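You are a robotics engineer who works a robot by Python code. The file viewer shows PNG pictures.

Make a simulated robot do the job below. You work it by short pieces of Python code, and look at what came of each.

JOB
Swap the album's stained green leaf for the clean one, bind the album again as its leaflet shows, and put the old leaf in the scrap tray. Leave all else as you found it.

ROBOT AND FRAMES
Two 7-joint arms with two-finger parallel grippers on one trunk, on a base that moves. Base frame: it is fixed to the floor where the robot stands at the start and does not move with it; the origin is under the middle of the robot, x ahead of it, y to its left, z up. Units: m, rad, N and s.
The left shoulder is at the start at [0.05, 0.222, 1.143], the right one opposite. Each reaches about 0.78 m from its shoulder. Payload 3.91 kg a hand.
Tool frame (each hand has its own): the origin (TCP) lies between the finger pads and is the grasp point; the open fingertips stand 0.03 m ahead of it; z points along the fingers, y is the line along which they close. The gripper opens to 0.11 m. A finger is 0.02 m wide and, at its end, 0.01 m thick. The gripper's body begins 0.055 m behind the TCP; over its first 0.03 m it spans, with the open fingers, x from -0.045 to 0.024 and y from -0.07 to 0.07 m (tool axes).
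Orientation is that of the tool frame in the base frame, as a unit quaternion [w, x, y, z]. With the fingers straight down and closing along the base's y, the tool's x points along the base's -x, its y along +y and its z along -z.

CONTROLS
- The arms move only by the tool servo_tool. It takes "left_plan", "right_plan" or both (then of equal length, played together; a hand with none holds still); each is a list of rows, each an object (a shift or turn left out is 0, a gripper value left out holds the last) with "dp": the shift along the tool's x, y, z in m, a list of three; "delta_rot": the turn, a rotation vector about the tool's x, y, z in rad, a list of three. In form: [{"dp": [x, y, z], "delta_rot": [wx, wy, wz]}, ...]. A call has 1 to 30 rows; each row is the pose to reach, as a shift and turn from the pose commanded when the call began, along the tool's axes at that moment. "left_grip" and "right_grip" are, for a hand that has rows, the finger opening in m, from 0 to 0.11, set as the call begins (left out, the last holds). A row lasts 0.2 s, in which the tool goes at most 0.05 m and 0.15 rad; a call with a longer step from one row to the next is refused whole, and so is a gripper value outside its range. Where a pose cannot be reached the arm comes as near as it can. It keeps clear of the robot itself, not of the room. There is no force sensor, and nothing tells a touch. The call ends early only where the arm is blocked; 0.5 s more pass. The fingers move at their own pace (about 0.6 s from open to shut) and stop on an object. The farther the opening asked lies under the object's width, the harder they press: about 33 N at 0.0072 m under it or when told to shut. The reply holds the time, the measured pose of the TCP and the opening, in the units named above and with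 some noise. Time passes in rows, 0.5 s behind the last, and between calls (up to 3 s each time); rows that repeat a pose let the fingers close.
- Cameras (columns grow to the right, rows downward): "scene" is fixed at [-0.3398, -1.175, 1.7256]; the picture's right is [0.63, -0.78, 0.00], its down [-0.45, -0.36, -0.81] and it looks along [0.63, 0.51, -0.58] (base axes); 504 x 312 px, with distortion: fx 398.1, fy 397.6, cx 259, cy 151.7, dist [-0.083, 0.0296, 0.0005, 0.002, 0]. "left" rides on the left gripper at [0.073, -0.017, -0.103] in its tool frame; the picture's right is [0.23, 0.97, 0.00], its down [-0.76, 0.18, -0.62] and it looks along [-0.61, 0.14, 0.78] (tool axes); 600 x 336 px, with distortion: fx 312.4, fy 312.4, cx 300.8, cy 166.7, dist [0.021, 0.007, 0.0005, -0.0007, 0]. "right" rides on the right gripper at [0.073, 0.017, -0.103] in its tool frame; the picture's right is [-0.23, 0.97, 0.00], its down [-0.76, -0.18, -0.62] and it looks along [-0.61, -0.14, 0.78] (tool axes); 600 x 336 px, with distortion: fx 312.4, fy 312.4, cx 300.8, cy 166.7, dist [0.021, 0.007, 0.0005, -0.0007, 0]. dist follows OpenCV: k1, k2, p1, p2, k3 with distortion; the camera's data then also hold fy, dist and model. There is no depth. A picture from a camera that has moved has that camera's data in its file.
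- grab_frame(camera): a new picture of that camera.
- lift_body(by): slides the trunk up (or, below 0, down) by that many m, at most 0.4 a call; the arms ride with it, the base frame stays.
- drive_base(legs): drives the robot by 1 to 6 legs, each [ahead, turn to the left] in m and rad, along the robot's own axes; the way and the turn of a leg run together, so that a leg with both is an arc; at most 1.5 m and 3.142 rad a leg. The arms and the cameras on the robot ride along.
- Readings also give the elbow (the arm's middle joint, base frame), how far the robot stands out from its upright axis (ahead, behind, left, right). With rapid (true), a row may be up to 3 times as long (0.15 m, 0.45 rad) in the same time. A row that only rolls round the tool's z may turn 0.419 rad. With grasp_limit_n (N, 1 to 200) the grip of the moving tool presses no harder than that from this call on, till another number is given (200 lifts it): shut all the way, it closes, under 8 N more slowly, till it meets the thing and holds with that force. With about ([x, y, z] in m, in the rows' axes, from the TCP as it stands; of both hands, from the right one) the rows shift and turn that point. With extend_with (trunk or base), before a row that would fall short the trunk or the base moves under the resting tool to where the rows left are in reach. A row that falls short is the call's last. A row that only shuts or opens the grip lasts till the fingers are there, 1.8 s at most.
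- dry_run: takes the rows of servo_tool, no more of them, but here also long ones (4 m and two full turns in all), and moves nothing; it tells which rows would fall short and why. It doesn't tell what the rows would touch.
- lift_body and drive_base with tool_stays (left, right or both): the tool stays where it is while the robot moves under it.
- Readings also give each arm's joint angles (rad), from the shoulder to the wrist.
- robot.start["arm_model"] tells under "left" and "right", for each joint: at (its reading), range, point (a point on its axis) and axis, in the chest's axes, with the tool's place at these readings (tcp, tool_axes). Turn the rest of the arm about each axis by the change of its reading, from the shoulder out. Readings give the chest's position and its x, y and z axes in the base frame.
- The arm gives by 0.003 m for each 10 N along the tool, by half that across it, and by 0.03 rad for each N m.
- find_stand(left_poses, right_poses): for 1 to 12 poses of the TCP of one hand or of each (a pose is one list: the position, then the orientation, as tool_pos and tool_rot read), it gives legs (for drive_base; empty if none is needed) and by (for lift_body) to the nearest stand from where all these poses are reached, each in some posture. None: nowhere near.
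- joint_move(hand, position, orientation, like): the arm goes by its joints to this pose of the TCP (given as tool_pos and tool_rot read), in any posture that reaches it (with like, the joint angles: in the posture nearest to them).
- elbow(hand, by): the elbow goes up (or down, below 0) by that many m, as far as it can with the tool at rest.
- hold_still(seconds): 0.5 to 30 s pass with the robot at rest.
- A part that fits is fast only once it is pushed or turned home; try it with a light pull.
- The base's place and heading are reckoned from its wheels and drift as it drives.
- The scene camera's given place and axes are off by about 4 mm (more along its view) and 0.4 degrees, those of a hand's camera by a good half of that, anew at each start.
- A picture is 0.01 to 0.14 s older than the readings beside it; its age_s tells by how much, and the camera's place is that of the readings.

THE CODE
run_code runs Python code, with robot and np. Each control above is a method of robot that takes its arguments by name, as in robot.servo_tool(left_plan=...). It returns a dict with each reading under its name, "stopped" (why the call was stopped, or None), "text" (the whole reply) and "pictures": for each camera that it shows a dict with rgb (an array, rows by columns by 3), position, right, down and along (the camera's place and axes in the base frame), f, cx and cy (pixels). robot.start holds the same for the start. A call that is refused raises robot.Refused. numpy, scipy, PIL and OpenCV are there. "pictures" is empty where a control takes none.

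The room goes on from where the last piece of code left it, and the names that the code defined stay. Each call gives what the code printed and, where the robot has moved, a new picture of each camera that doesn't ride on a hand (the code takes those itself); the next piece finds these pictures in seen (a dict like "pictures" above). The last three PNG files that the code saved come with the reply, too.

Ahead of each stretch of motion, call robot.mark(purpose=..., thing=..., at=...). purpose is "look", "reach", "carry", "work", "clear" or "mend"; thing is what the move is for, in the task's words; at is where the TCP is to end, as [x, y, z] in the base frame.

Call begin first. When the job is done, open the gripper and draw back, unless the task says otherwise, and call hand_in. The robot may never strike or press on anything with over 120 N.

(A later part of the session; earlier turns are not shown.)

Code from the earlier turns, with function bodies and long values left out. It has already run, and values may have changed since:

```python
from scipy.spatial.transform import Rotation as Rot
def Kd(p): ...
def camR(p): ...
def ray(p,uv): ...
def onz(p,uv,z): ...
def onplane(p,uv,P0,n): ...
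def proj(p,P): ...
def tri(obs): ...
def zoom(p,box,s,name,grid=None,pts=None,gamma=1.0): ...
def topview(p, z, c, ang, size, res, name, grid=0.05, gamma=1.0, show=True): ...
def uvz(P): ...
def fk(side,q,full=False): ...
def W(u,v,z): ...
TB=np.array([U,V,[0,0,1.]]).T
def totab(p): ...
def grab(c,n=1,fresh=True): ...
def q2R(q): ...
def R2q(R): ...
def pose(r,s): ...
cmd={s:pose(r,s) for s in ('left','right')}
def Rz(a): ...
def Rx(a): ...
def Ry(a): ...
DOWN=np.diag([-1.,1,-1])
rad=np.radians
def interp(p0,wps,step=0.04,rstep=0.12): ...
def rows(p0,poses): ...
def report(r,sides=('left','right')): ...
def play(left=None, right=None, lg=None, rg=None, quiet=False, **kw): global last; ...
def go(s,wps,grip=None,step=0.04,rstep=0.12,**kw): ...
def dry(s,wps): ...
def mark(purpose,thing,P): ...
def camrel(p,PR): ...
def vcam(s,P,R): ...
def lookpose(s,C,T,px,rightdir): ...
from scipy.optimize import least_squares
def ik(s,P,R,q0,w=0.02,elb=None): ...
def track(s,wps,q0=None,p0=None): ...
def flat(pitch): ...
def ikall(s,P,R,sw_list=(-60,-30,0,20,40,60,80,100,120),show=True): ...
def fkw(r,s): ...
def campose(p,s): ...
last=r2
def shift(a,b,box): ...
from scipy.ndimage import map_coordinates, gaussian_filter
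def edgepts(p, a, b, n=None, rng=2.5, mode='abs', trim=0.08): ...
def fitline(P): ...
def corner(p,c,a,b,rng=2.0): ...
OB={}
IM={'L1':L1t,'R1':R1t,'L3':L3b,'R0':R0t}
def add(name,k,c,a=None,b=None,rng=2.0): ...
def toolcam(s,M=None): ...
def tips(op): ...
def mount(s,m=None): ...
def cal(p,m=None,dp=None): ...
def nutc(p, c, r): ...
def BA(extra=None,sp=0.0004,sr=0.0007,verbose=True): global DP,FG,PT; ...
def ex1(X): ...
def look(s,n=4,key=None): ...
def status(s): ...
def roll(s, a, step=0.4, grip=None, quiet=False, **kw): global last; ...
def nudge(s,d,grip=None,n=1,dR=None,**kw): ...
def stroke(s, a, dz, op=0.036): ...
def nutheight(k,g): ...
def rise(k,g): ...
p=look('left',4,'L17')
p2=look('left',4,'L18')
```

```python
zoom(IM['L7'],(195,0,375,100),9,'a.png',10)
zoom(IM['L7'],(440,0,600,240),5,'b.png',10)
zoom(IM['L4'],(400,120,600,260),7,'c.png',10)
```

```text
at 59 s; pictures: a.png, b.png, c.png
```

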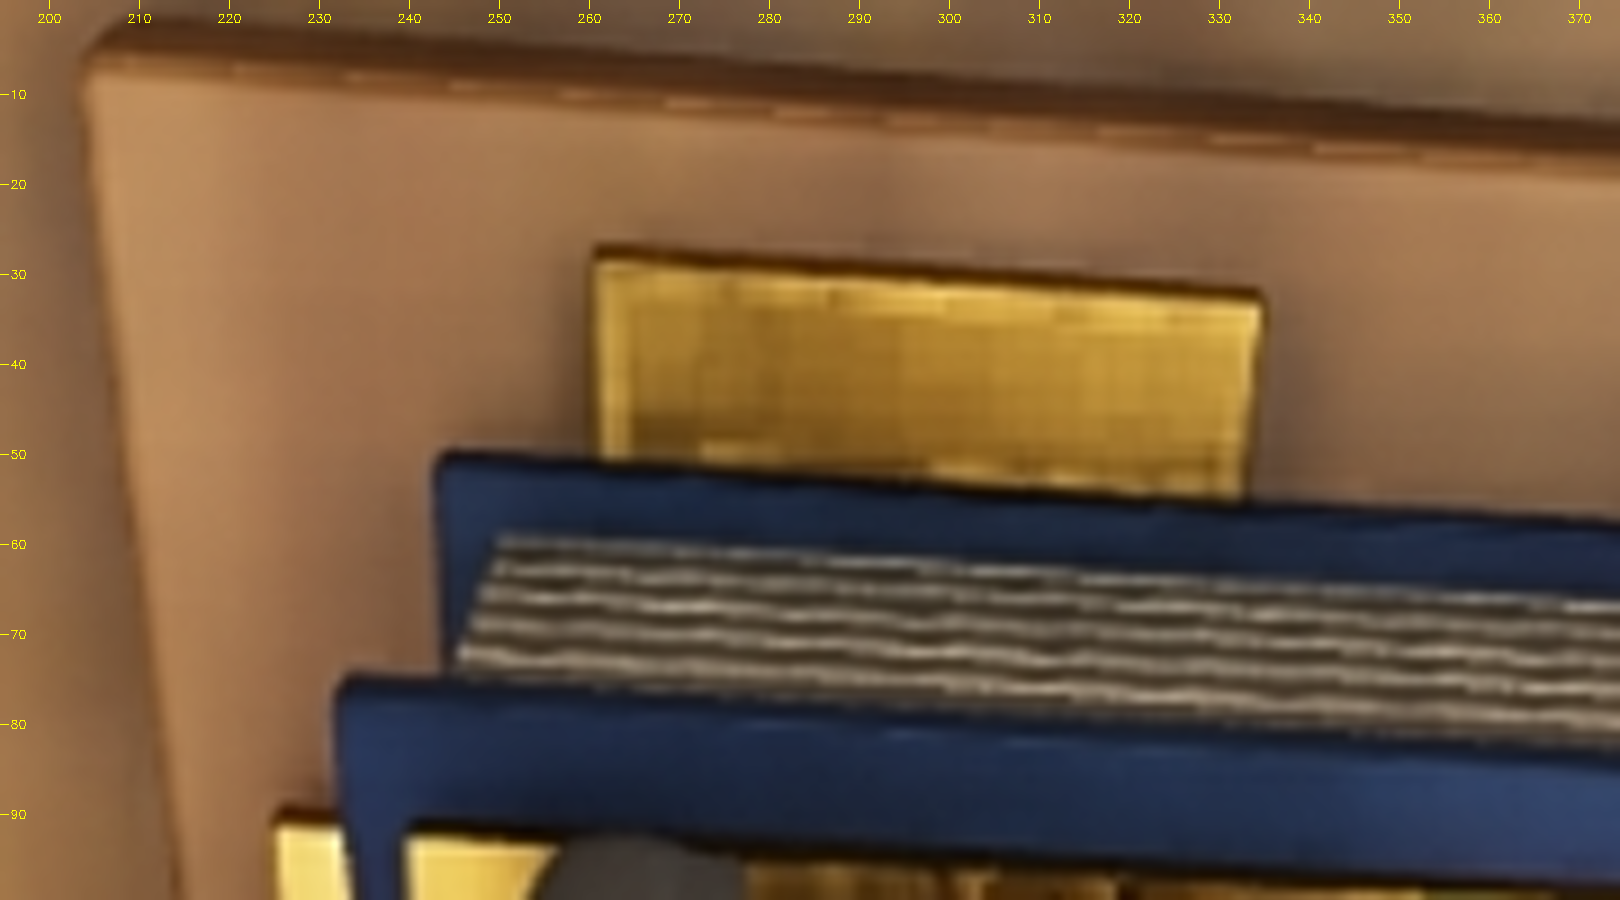

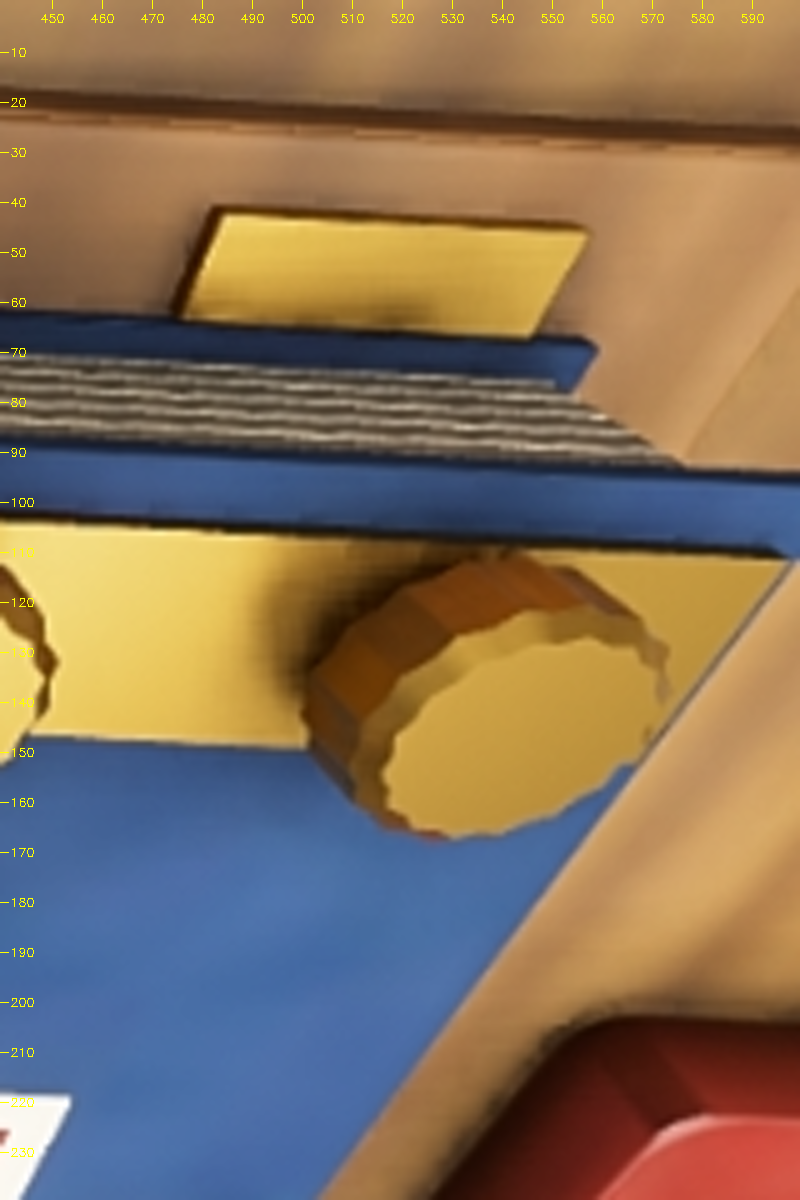

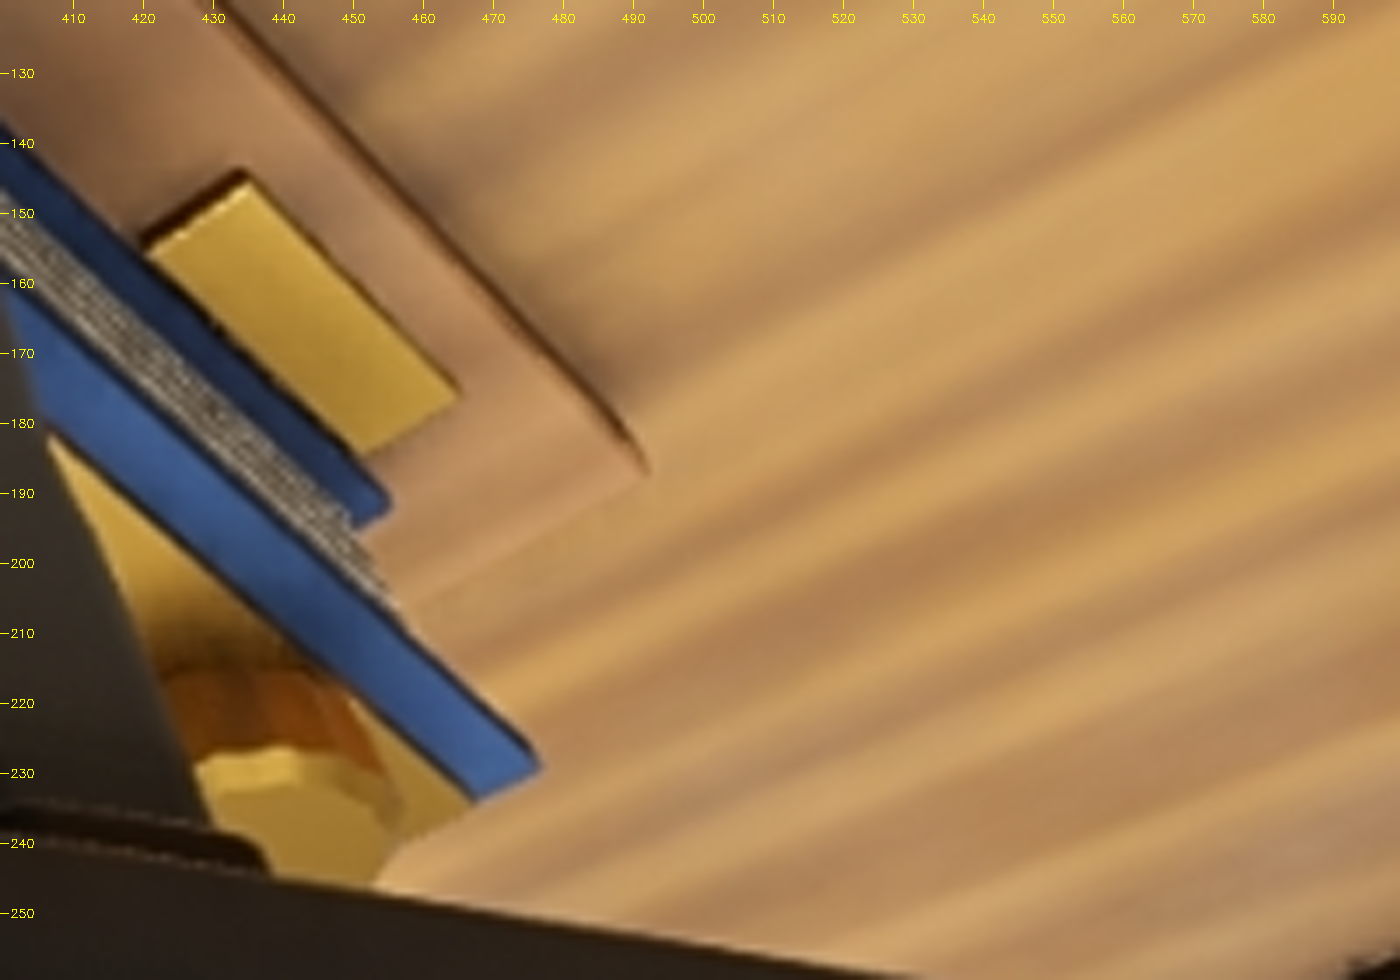

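```python
add('B_on','L7',(260.4,28.6),(334,33.5),(261.3,50),rng=1.5); add('B_of','L7',(334.8,33.4),(262,28.7),(332.6,54),rng=1.5)
add('C_on','L7',(484,42.3),(556,46),(476.5,62),rng=1.5); add('C_of','L7',(557.3,46),(486,42.4),(546.5,66),rng=1.5)
add('A_ol','L7',(225,91),(232,91.5),(229.5,135),rng=1.5)
add('lab_far_l','L7',(453.7,218.8),(400,216.8),(444,238),rng=1.5)
BA(ex1,sp=0.001,sr=0.0012)
def calk(k): return cal(IM[k],dp=DP.get(k))
def sweep(k1,k2,c,size,zs):
    out=[]
    for z in zs:
        A=topview(calk(k1),z,c,0,size,0.001,None,0).astype(float)[...,0:2].sum(2);B=topview(calk(k2),z,c,0,size,0.001,None,0).astype(float)[...,0:2].sum(2)
        A=gaussian_filter(A,1)-gaussian_filter(A,8);B=gaussian_filter(B,1)-gaussian_filter(B,8)
        out.append((A*B).sum()/np.sqrt((A*A).sum()*(B*B).sum()))
    out=np.array(out); print(k1,k2,'best z',zs[out.argmax()].round(4),out.max().round(3),out[::4].round(2))
zs=np.arange(0.85,0.876,0.0005)
sweep('L1','L4',(0.72,-0.16),(0.06,0.14),zs); sweep('L1','L3',(0.72,-0.16),(0.06,0.14),zs); sweep('L3','L4',(0.72,-0.16),(0.06,0.14),zs)
topview(calk('L1'),0.862,(0.74,-0.15),0,(0.5,0.36),0.0004,'a.png',0.02)
topview(calk('L3'),0.862,(0.72,-0.2),0,(0.5,0.44),0.0004,'b.png',0.02);
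```

```text
B_on L7 [260.66  28.74] [0.3 0.1]
B_of L7 [334.65  33.26] [-0.1 -0.1]
C_on L7 [484.18  42.6 ] [0.2 0.3]
C_of L7 [557.37  46.11] [0.1 0.1]
A_ol L7 [224.98  91.35] [-0.   0.3]
lab_far_l L7 [454.43 218.96] [0.7 0.2]
tip left [-0.3   0.12] tip left [-0.13 -0.3 ] tip left [-0.1  -0.05] tip left [-0.1   0.26] tip left [0.27 0.22] tip left [0.07 0.1 ] tip left [ 0.33 -0.61] tip right [ 0.02 -0.16] tip right [-0.22  0.16] tip right [ 0.22 -0.38] tip right [-0.04  0.61] 
 L1 n 8 rms px 0.08 max 0.2 n3 dp mm [ 0.53 -0.23  0.93] [-0.007 -0.007  0.007]
 L3 n 11 rms px 0.11 max 0.22 lab_far_l dp mm [ 0.51 -0.41  0.34] [ 0.02  -0.015 -0.   ]
 L4 n 8 rms px 0.09 max 0.27 B_of dp mm [-0.09  0.83 -0.34] [ 0.001 -0.002  0.035]
 L7 n 6 rms px 0.13 max 0.21 B_of dp mm [-0.42 -0.5  -0.77] [-0.023  0.007 -0.035]
 R1 n 2 rms px 0.04 max 0.07 lab_near_r dp mm [-0.53  0.35 -0.11] [0.003 0.009 0.013]
mount mm/deg {'left': (array([ 1.41, -0.98, -0.02]), array([-0.06, -0.07, -0.  ])), 'right': (array([-2.79, -0.52,  0.37]), array([ 0.02, -0.02, -0.1 ]))} sd [0.51 0.41 0.75 2.17 2.61 1.88 0.49 0.49 0.71 2.6  2.7  2.05] finger [0.0095 0.0013 0.03  ]
lab_far_l [ 0.6853 -0.3279  0.9102] [0.8 0.7 1.1]
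lab_far_r [ 0.6863 -0.4445  0.9102] [0.9 1.  1.1]
lab_near_l [ 0.6289 -0.3285  0.9102] [0.7 0.6 1.1]
cov_far_r [ 0.7269 -0.4876  0.9102] [1.1 1.3 1.1]
bar_far_r [ 0.7218 -0.2695  0.9128] [1.2 0.7 1.4]
bar_far_l [ 0.7217 -0.2454  0.9128] [1.2 0.8 1.4]
bar_near_l [ 0.5517 -0.2474  0.9128] [0.6 0.6 1.4]
bar_near_r [ 0.5518 -0.2715  0.9128] [0.6 0.7 1.4]
lab_near_r [ 0.63   -0.445   0.9102] [0.8 1.  1.1]
cov_near_r [ 0.5664 -0.468   0.8671] [0.8 1.1 0.6]
n1 [ 0.5801 -0.2586  0.9291] [0.6 0.6 1.2]
n2 [ 0.6361 -0.2583  0.9291] [0.8 0.7 1.2]
n3 [ 0.6924 -0.2578  0.9291] [1.  0.6 1.2]
A_ol [ 0.5352 -0.2655  0.8744] [0.6 0.7 1.6]
A_or [ 0.5354 -0.3048  0.8744] [0.6 0.9 1.6]
B_of [ 0.5959 -0.2282  0.8744] [0.7 0.6 1.6]
C_of [ 0.7162 -0.2274  0.8744] [1.4 0.7 1.6]
C_on [ 0.6766 -0.2277  0.8744] [1.1 0.6 1.6]
B_on [ 0.5567 -0.2287  0.8744] [0.6 0.6 1.6]
L1 L4 best z 0.85 0.282 [ 0.28  0.28  0.27  0.26  0.25  0.23  0.2   0.16  0.12  0.08  0.04  0.01 -0.01 -0.03]
L1 L3 best z 0.856 0.199 [0.13 0.16 0.19 0.2  0.19 0.18 0.17 0.14 0.11 0.1  0.08 0.07 0.05 0.03]
L3 L4 best z 0.855 0.097 [0.09 0.09 0.1  0.1  0.09 0.08 0.08 0.07 0.06 0.05 0.04 0.03 0.02 0.01]
at 59 s; pictures: a.png, b.png
```

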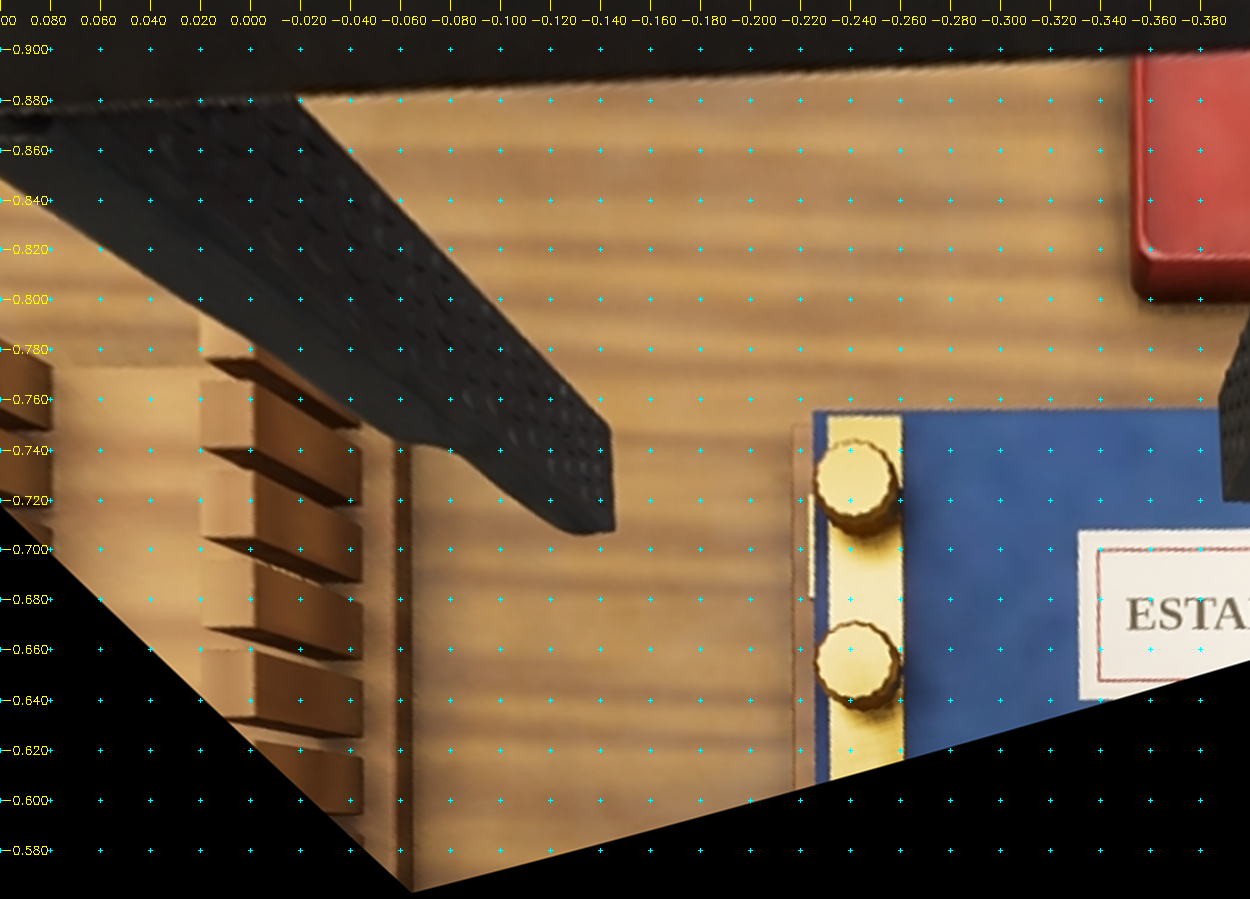

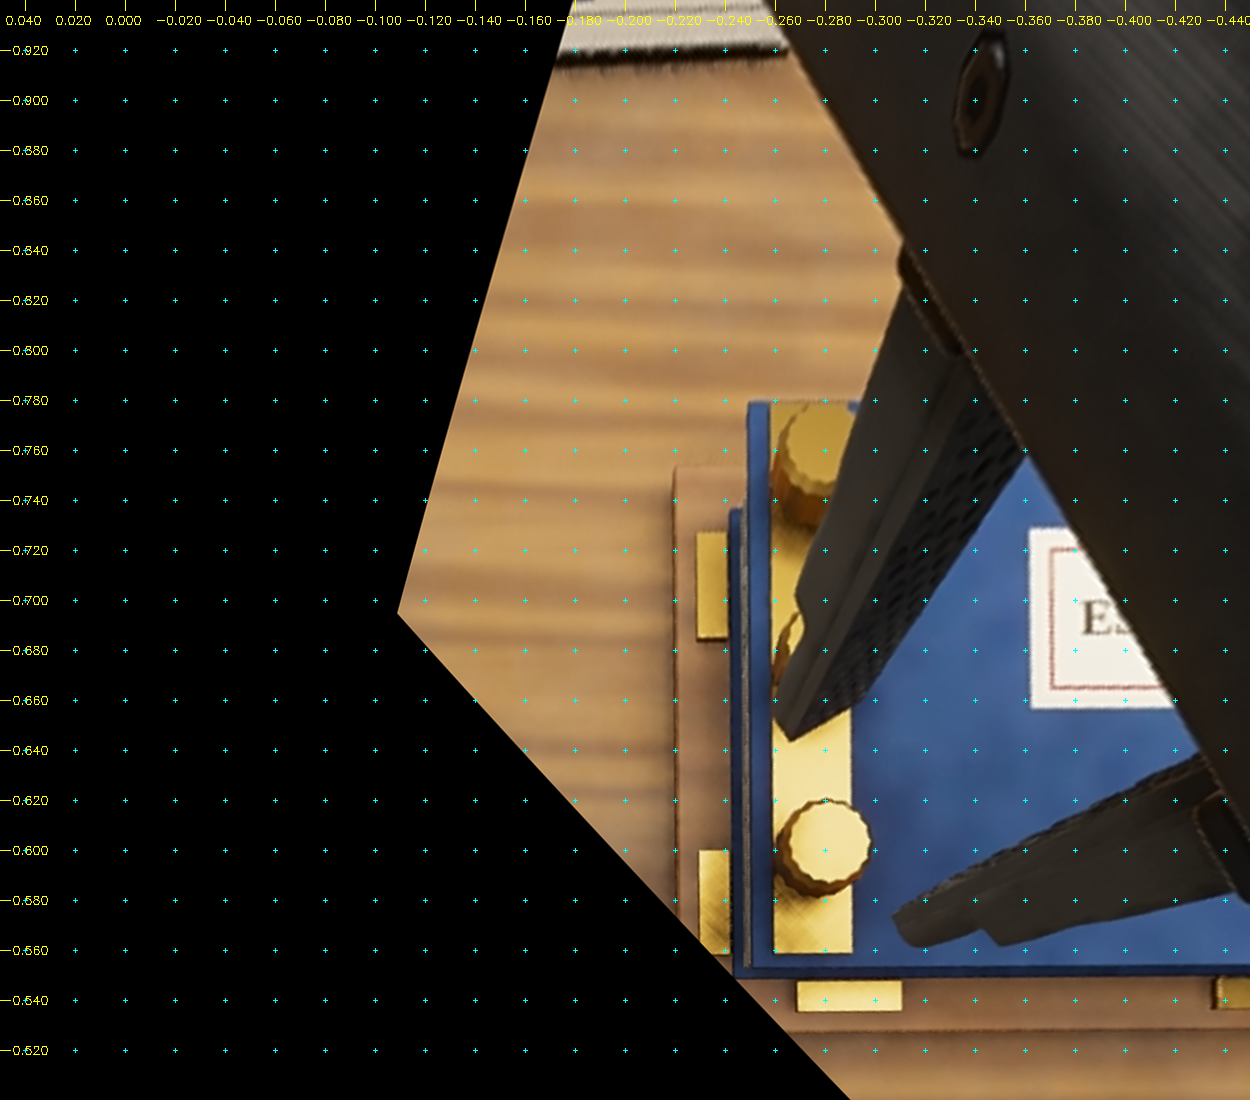

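```python
OB.pop('cov_near_r',None)
zs=np.arange(0.845,0.876,0.0005)
sweep('L1','L4',(0.815,-0.205),(0.05,0.09),zs); sweep('L1','L3',(0.815,-0.205),(0.05,0.09),zs); sweep('L1','L3',(0.70,-0.18),(0.04,0.12),zs); sweep('L1','L4',(0.72,-0.185),(0.04,0.10),zs); sweep('L3','L4',(0.80,-0.205),(0.05,0.08),zs)
c=calk('L7'); Pb=onz(c,(300,13),0.872); print(Pb, onplane(c,(300,7.5),Pb,[0,1,0]))
```

```text
L1 L4 best z 0.861 0.995 [-0.81 -0.68 -0.46 -0.18  0.13  0.43  0.7   0.92  0.99  0.92  0.71  0.32 -0.02 -0.18 -0.28 -0.33]
L1 L3 best z 0.8605 0.997 [-0.15  0.05  0.26  0.46  0.64  0.78  0.91  0.98  0.99  0.95  0.84  0.64  0.43  0.27  0.11 -0.11]
L1 L3 best z 0.8605 0.99 [0.01 0.18 0.38 0.56 0.7  0.83 0.92 0.98 0.99 0.96 0.89 0.77 0.62 0.46 0.31 0.15]
L1 L4 best z 0.861 0.987 [-0.38 -0.25 -0.07  0.15  0.39  0.63  0.82  0.95  0.99  0.93  0.78  0.52  0.21 -0.04 -0.26 -0.46]
L3 L4 best z 0.862 0.999 [0.57 0.6  0.63 0.73 0.82 0.89 0.93 0.98 1.   1.   0.98 0.93 0.88 0.81 0.67 0.59]
[ 0.5768 -0.2203  0.872 ] [ 0.5768 -0.2203  0.8596]
at 59 s; pictures: none, as the robot has not moved
```

```python
cmd['left']=(cmd['left'][0]+np.array([0.0006,-0.0003,-0.0015]),cmd['left'][1])
ZT=0.861
def Dn(yaw): return Rz(rad(yaw))@DOWN
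def spline(p0,wps,step=0.03,rstep=0.12,rc=0.02):
    # rounded path through positions; wps: (P,yaw_deg); returns poses (fingers down)
    P=[np.array(p0[0],float)]+[np.array(w[0],float) for w in wps]; Y=[p0[1]]+[w[1] for w in wps]
    dense=[];
    for i in range(len(P)-1):
        n=max(np.linalg.norm(P[i+1]-P[i])/(wps[i][2] if len(wps[i])>2 else step),abs(rad(Y[i+1]-Y[i]))/rstep,0.5)
        m=int(np.ceil(n*20)); 
        for k in range(m): t=k/m; dense.append(np.r_[P[i]+(P[i+1]-P[i])*t,Y[i]+(Y[i+1]-Y[i])*t])
    dense.append(np.r_[P[-1],Y[-1]]); dense=np.array(dense)
    pad=np.r_[[dense[0]]*10,dense,[dense[-1]]*10]; ker=np.ones(21)/21
    sm=np.stack([np.convolve(np.r_[[pad[0,j]]*10,pad[:,j],[pad[-1,j]]*10],ker,'valid') for j in range(4)],1)
    n=int(np.ceil((len(sm)-1)/20)); idx=np.round(np.linspace(0,len(sm)-1,n+1)).astype(int)[1:]
    return [(sm[i,:3],Dn(sm[i,3])) for i in idx]
yawL=-60+np.degrees(5.6)
print(np.degrees(Rot.from_matrix(cmd['left'][1]@Dn(yawL).T).as_rotvec()))
def lgo(wps,grip=None,rstep=0.12,step=0.03,**kw):
    global yawL
    ps=spline((cmd['left'][0],yawL),wps,step=step,rstep=rstep)
    if rstep>0.15: kw['rapid']=True
    r=play(left=ps,lg=grip,**kw); yawL=wps[-1][1]; print('elbow',TB.T@np.array(r['left_elbow'])); return r
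NP=[np.array([0.74,-0.105,0]),np.array([0.70,-0.105,0]),np.array([0.66,-0.105,0])]
Z=lambda z:np.array([0,0,z])
def at(P,z): return np.array([P[0],P[1],z])
P=cmd['left'][0]
mark('carry','near binding nut',at(NP[0],0.892))
lgo([(at(P,0.975),yawL,0.012),(at((0.70,-0.15),0.975),200),(at(NP[0],0.93),180),(at(NP[0],0.897),180,0.015)])
p=look('left',4,'L19'); status('left')
zoom(p,(0,0,600,260),3,'a.png',20)
```

```text
[0. 0. 0.]
left t 62.6 P [ 0.7391 -0.1055  0.8975] err mm [-0.9 -0.5  0.5] rot err deg [ 0.02 -0.11  0.04] open 0.0254 q [ 1.72  0.47 -2.03  1.28 -1.32  1.24  0.69] stopped None
elbow [0.5139 0.0524 1.1776]
left true [ 0.7388 -0.104   0.8967] true-cmd mm [-1.2  1.  -0.3] deg [ 0.01 -0.05  0.09] true-reading [-0.3  1.5 -0.8]
at 63 s; pictures: scene, a.png
```

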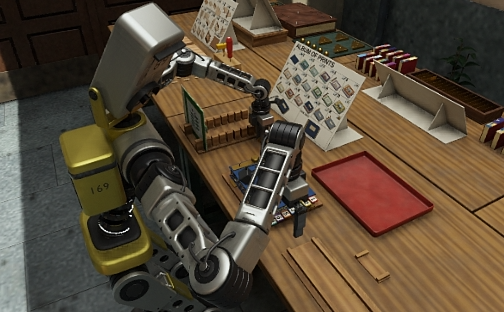

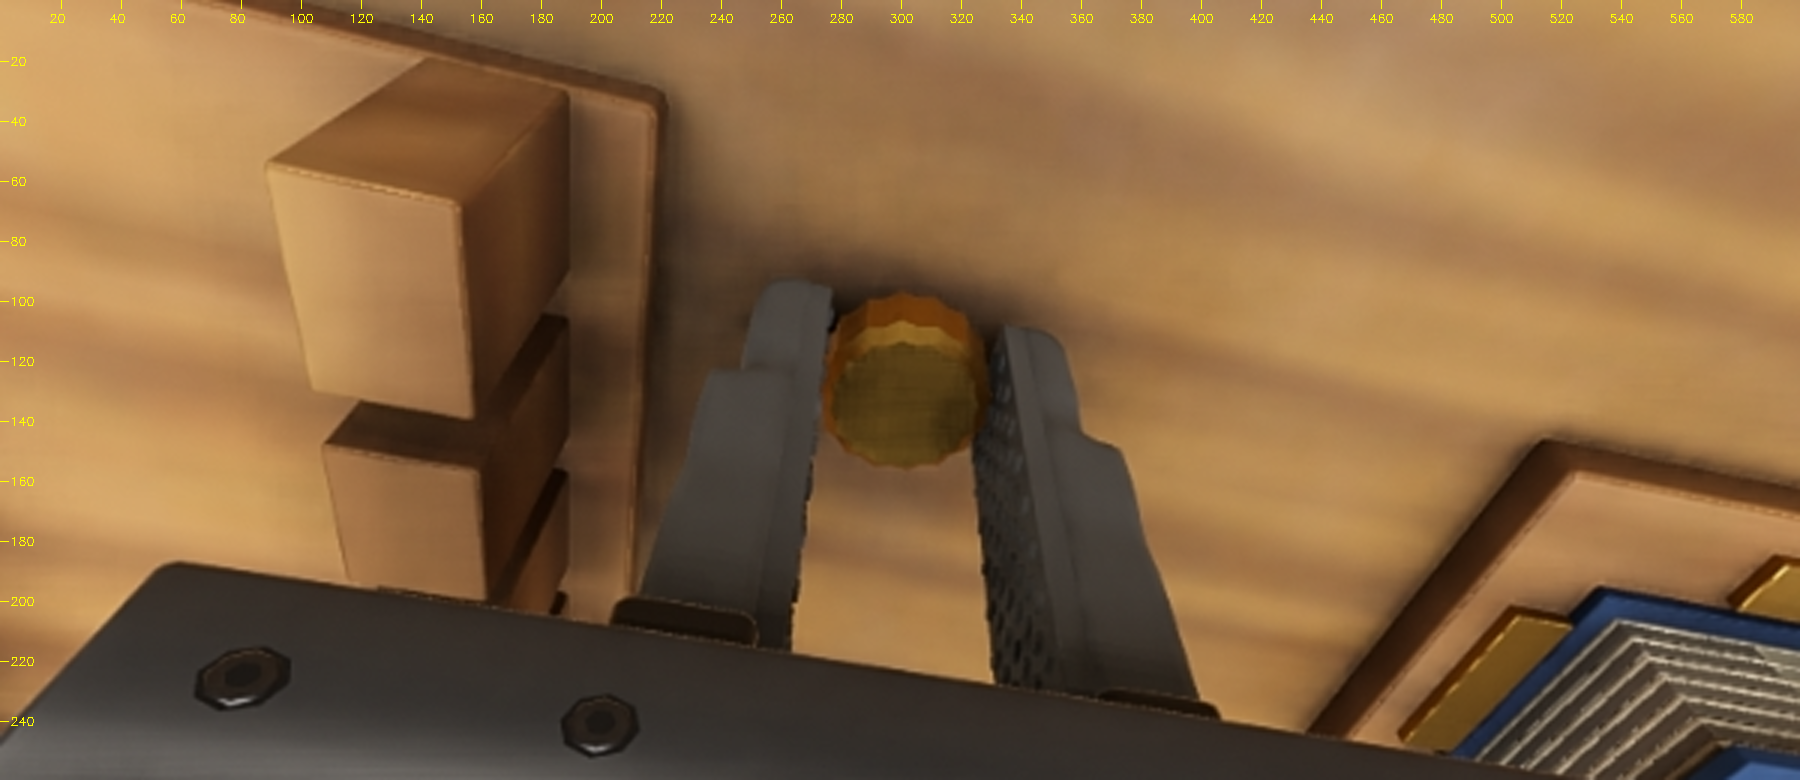

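```python
nudge('left',(0,0,-0.006),n=2)
p=look('left',4,'L20'); status('left')
mark('clear','near binding nut',at(NP[0],0.93))
play(left=[cmd['left']],lg=0.038,quiet=True)
p2=look('left',4,'L21')
N=[np.array([0.5797,-0.2586,0]),np.array([0.6357,-0.2583,0]),np.array([0.6918,-0.2578,0])]
mark('reach','middle binding nut',at(N[1],0.9465))
lgo([(at(NP[0],0.94),180,0.025),(at((0.70,-0.16),0.985),100),(at(N[1],0.985),-50),(at(N[1],0.968),-50,0.02)],rstep=0.36)
p3=look('left',4,'L22'); status('left')
zoom(p,(100,0,500,240),3,'a.png',20);zoom(p2,(100,0,500,240),3,'b.png',20);zoom(p3,(100,0,500,240),4,'c.png',20,pts=proj(cal(p3),[at(N[0],0.9128),at(N[1],0.9291)]))
```

```text
left t 63.5 P [ 0.7394 -0.1062  0.8923] err mm [-0.6 -1.2  1.3] rot err deg [ 0.02 -0.11  0.16] open 0.0254 q [ 1.71  0.46 -2.03  1.27 -1.32  1.23  0.69] stopped None
left true [ 0.7394 -0.1044  0.8907] true-cmd mm [-0.6  0.6 -0.3] deg [-0.04 -0.12  0.07] true-reading [ 0.1  1.8 -1.6]
left t 67.8 P [ 0.6366 -0.2592  0.9693] err mm [ 0.9 -0.9  1.3] rot err deg [-0.11  0.03  0.09] open 0.0376 q [ 1.72  0.31 -1.7   1.64 -1.44  1.48 -2.75] stopped None
elbow [0.5335 0.012  1.1848]
left true [ 0.6374 -0.258   0.9687] true-cmd mm [1.7 0.3 0.7] deg [-0.08 -0.02  0.25] true-reading [ 0.8  1.2 -0.6]
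at 68 s; pictures: scene, a.png, b.png, c.png
```

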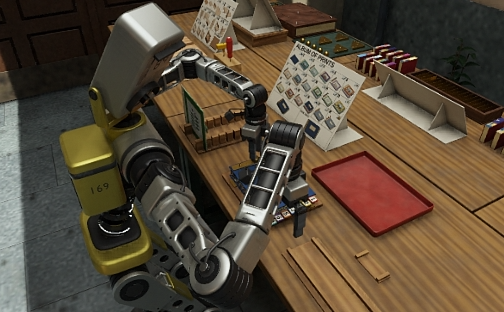

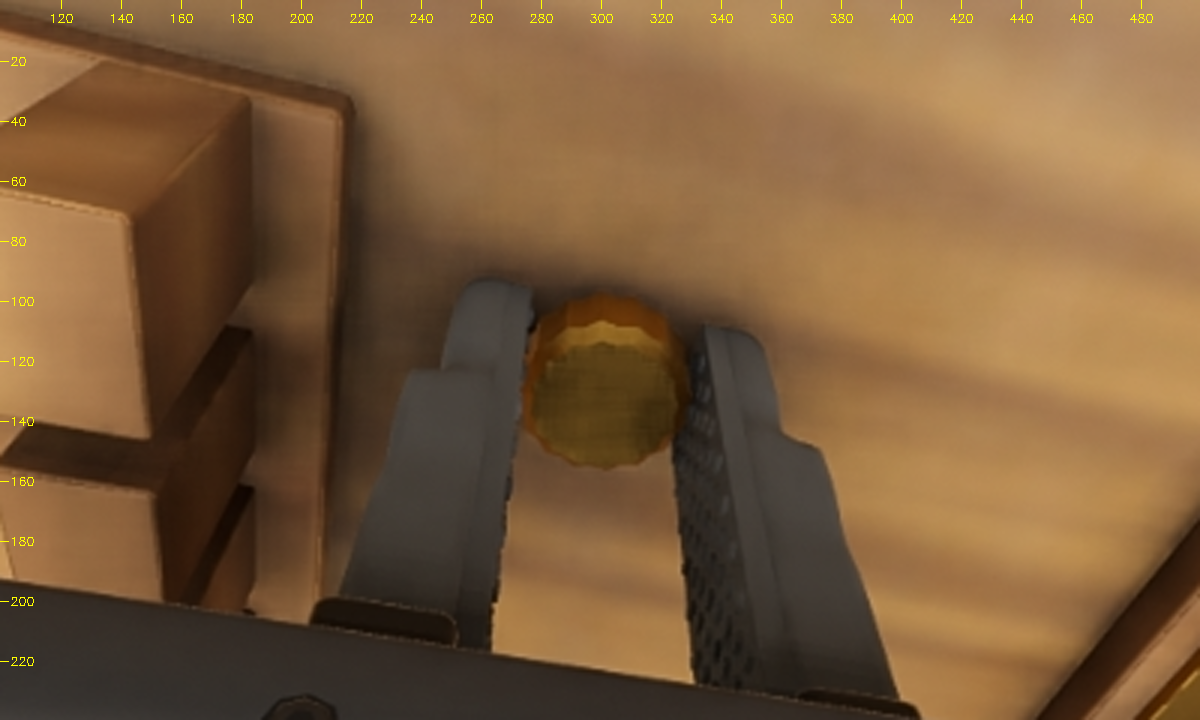

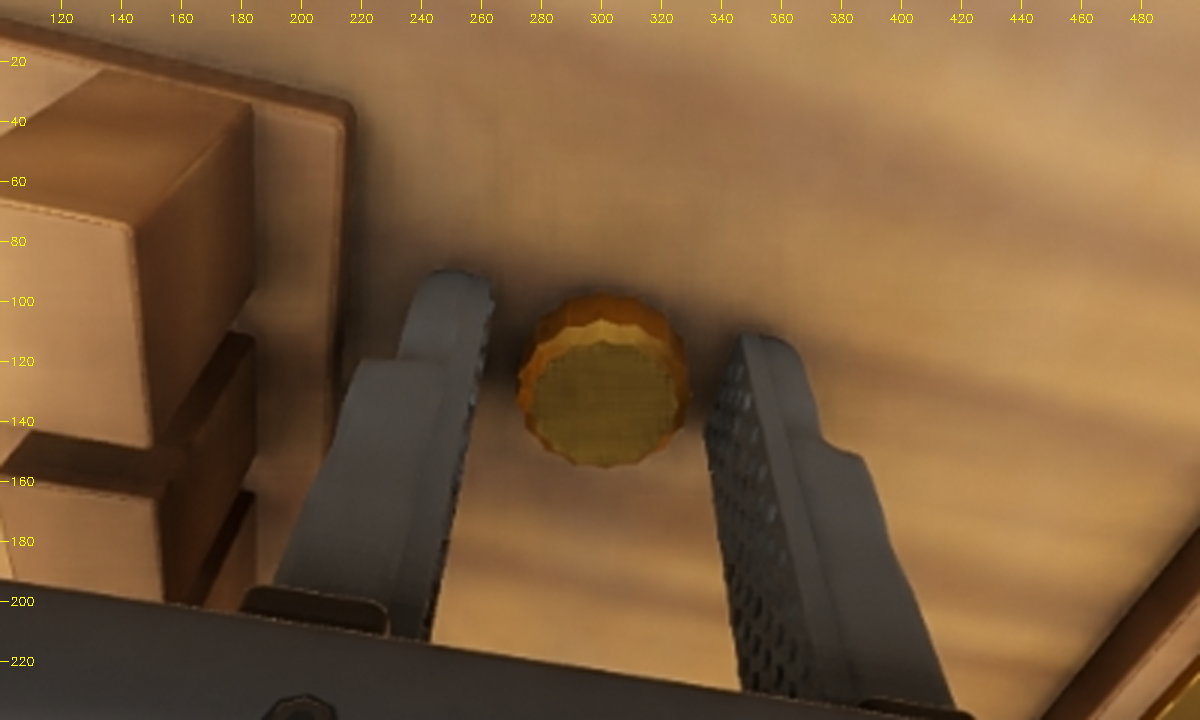

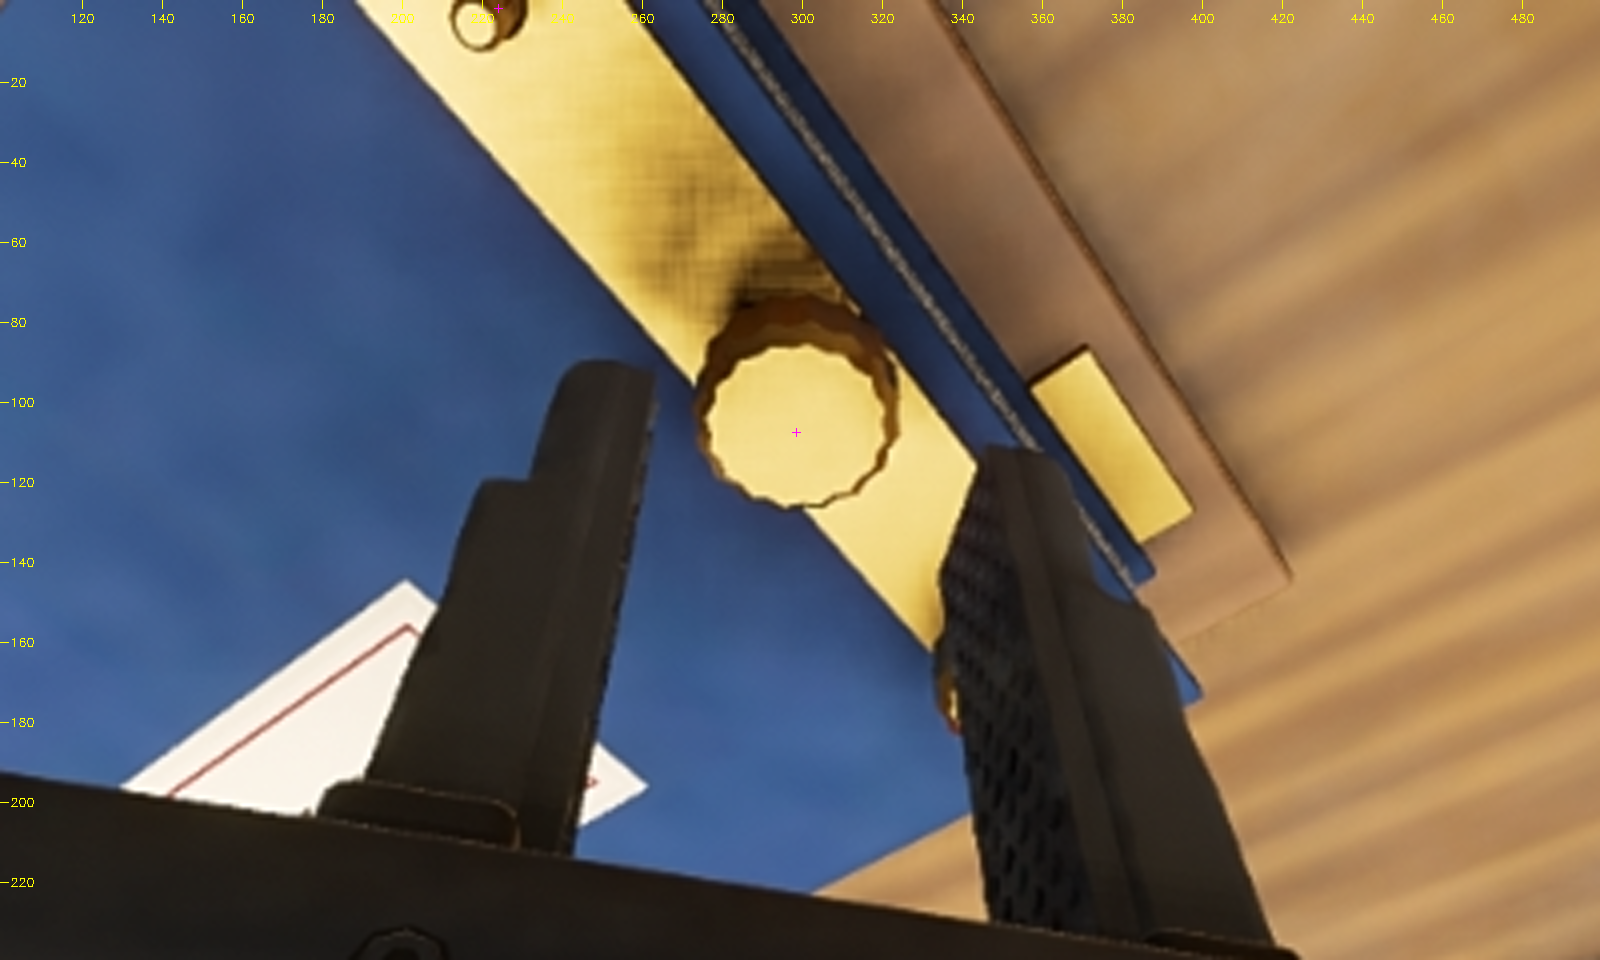

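```python
def nutdelta(p,ztop,guess,r):
    c=cal(p); uv,ax,_=nutc(p,guess,r); X=onz(c,uv,ztop); d=X-c['tcp']; print('nut px',uv.round(1),np.round(ax,1),'X',X,'delta mm',(d*1000).round(1)); return d
d=nutdelta(p3,0.9291,(298.3,106),21.5)
P=cmd['left'][0]
go('left',[(np.array([P[0]+d[0],P[1]+d[1],0.9460]),cmd['left'][1])],step=0.012)
p=look('left',4,'L23'); status('left')
d=nutdelta(p,0.9291,(300,134),23.5)
zoom(p,(100,0,500,240),4,'a.png',20)
```

```text
nut px [298.7 105.8] [39.6 43.9] X [ 0.6349 -0.2577  0.9291] delta mm [ -2.5   0.4 -39.6]
left t 68.6 P [ 0.6342 -0.2579  0.9462] err mm [1.  0.  0.2] rot err deg [0.   0.   0.15] open 0.0376 q [ 1.7   0.31 -1.75  1.65 -1.46  1.42 -2.74] stopped None
left true [ 0.6358 -0.2566  0.9439] true-cmd mm [ 2.6  1.3 -2.1] deg [ 0.07 -0.08  0.24] true-reading [ 1.6  1.3 -2.3]
nut px [299.9 135.5] [40.9 48.7] X [ 0.6351 -0.2567  0.9291] delta mm [ -0.7  -0.  -14.8]
at 69 s; pictures: scene, a.png
```

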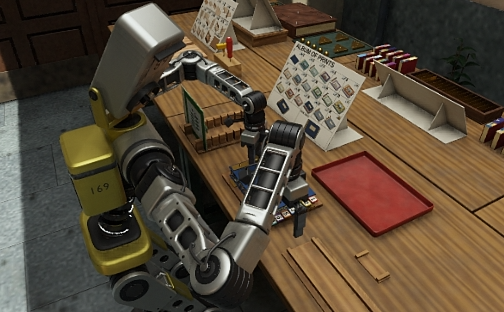

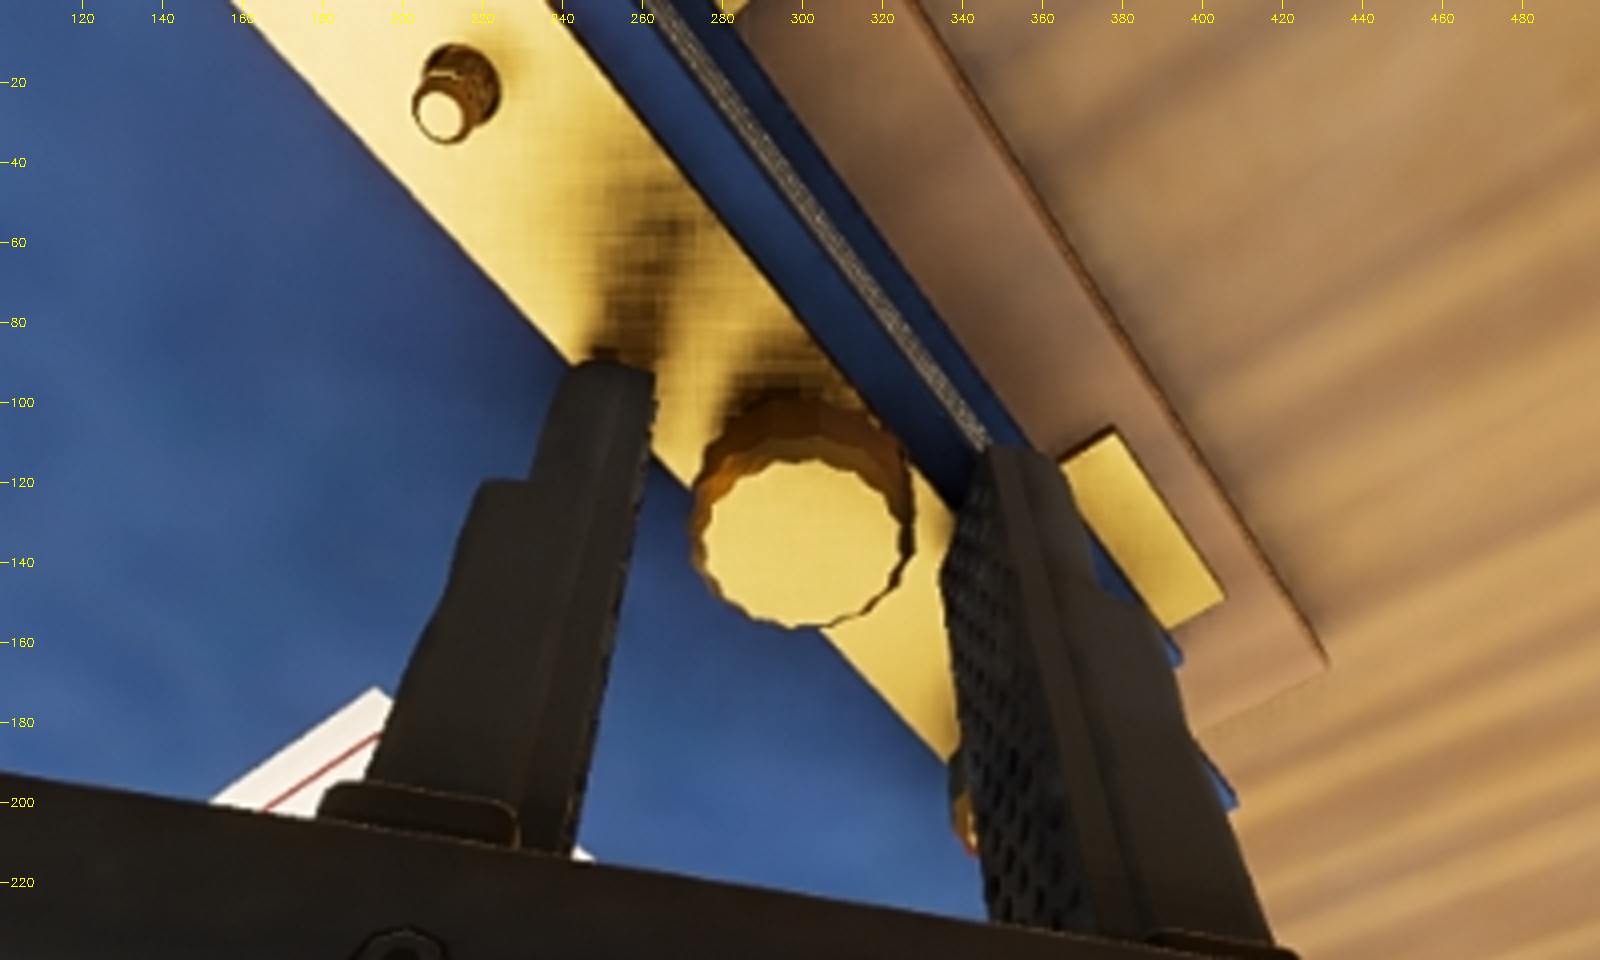

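```python
def turn(a,grip,dz=0.0,step=0.415,quiet=True,**kw):
    # left hand: set the grip at rest, then roll by a (CCW from above > 0), last row rises by dz
    global last,yawL
    tail=0.1*np.sign(a) if dz else 0
    n=int(np.ceil(abs(a-tail)/step))
    rws=[{'dp':[0,0,0],'delta_rot':[0,0,0]}]+[{'dp':[0,0,0],'delta_rot':[0,0,float(-(a-tail)*i/n)]} for i in range(1,n+1)]
    if dz: rws.append({'dp':[0,0,-dz],'delta_rot':[0,0,-a]})
    r=robot.servo_tool(left_plan=rws,left_grip=grip,**kw); last=r
    P,R=cmd['left']; cmd['left']=(P-R[:,2]*dz,R@Rz(-a)); yawL+=np.degrees(a)
    if r['stopped']:
        print('STOPPED',r['text']); report(r,['left']); raise RuntimeError('stopped')
    if not quiet: report(r,['left'])
    return r
mark('work','middle binding nut',at(N[1],0.951))
go('left',[(np.array([0.6345,-0.2578,0.9463]),cmd['left'][1])],grip=0.0)
for i in range(5):
    turn(5.6,0.0,quiet=False)
    if i<4: turn(-5.6,0.036,dz=0.0009)
p=look('left',4,'L24'); status('left')
nudge('left',(0,0,0.004),n=1)
p2=look('left',4,'L25'); status('left')
print('board',shift(p,p2,(200,0,345,42)),'bar',shift(p,p2,(360,60,480,170)))
zoom(p,(100,0,500,240),4,'a.png',20); zoom(p2,(100,0,500,240),4,'b.png',20)
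```

```text
left t 69.5 P [ 0.634  -0.258   0.9465] err mm [-0.5 -0.2  0.2] rot err deg [0.   0.   0.15] open 0.0256 q [ 1.7   0.31 -1.75  1.65 -1.46  1.42 -2.74] stopped None
left t 72.9 P [ 0.6354 -0.2574  0.9475] err mm [0.9 0.4 1.2] rot err deg [ 0.16 -0.38  0.13] open 0.0256 q [ 1.96  0.22 -2.08  1.66 -1.2   1.15  2.8 ] stopped None
left t 80.9 P [ 0.634  -0.2581  0.9493] err mm [-0.5 -0.3  2.1] rot err deg [-0.03 -0.25  0.29] open 0.0254 q [ 1.97  0.22 -2.07  1.66 -1.19  1.16  2.8 ] stopped None
left t 88.3 P [ 0.6349 -0.2585  0.9491] err mm [ 0.4 -0.7  1. ] rot err deg [-0.09 -0.35  0.13] open 0.0246 q [ 1.96  0.22 -2.07  1.65 -1.2   1.16  2.8 ] stopped None
left t 95.9 P [ 0.6356 -0.2585  0.9504] err mm [ 1.1 -0.7  1.4] rot err deg [ 0.13 -0.22  0.13] open 0.0247 q [ 1.96  0.22 -2.06  1.65 -1.2   1.17  2.8 ] stopped None
left t 103.8 P [ 0.6354 -0.258   0.9521] err mm [ 0.9 -0.2  2.2] rot err deg [ 0.45 -0.15  0.29] open 0.0252 q [ 1.96  0.22 -2.06  1.65 -1.2   1.18  2.8 ] stopped None
left true [ 0.6334 -0.2571  0.9514] true-cmd mm [-1.1  0.7  1.5] deg [ 0.34 -0.06  0.25] true-reading [-2.   0.9 -0.7]
left t 104.4 P [ 0.6348 -0.2584  0.9543] err mm [ 0.3 -0.6  0.4] rot err deg [ 0.19 -0.13  0.13] open 0.0252 q [ 1.96  0.22 -2.05  1.65 -1.19  1.18  2.79] stopped None
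left true [ 0.6348 -0.2569  0.9529] true-cmd mm [ 0.3  0.9 -1. ] deg [ 0.17 -0.02 -0.01] true-reading [-0.   1.5 -1.4]
board (array([ 0.6182, -0.4846], dtype=float32), 0.9701006227422306) bar (array([-0.8621, -1.685 ], dtype=float32), 0.9844901915539567)
at 104 s; pictures: scene, a.png, b.png
```

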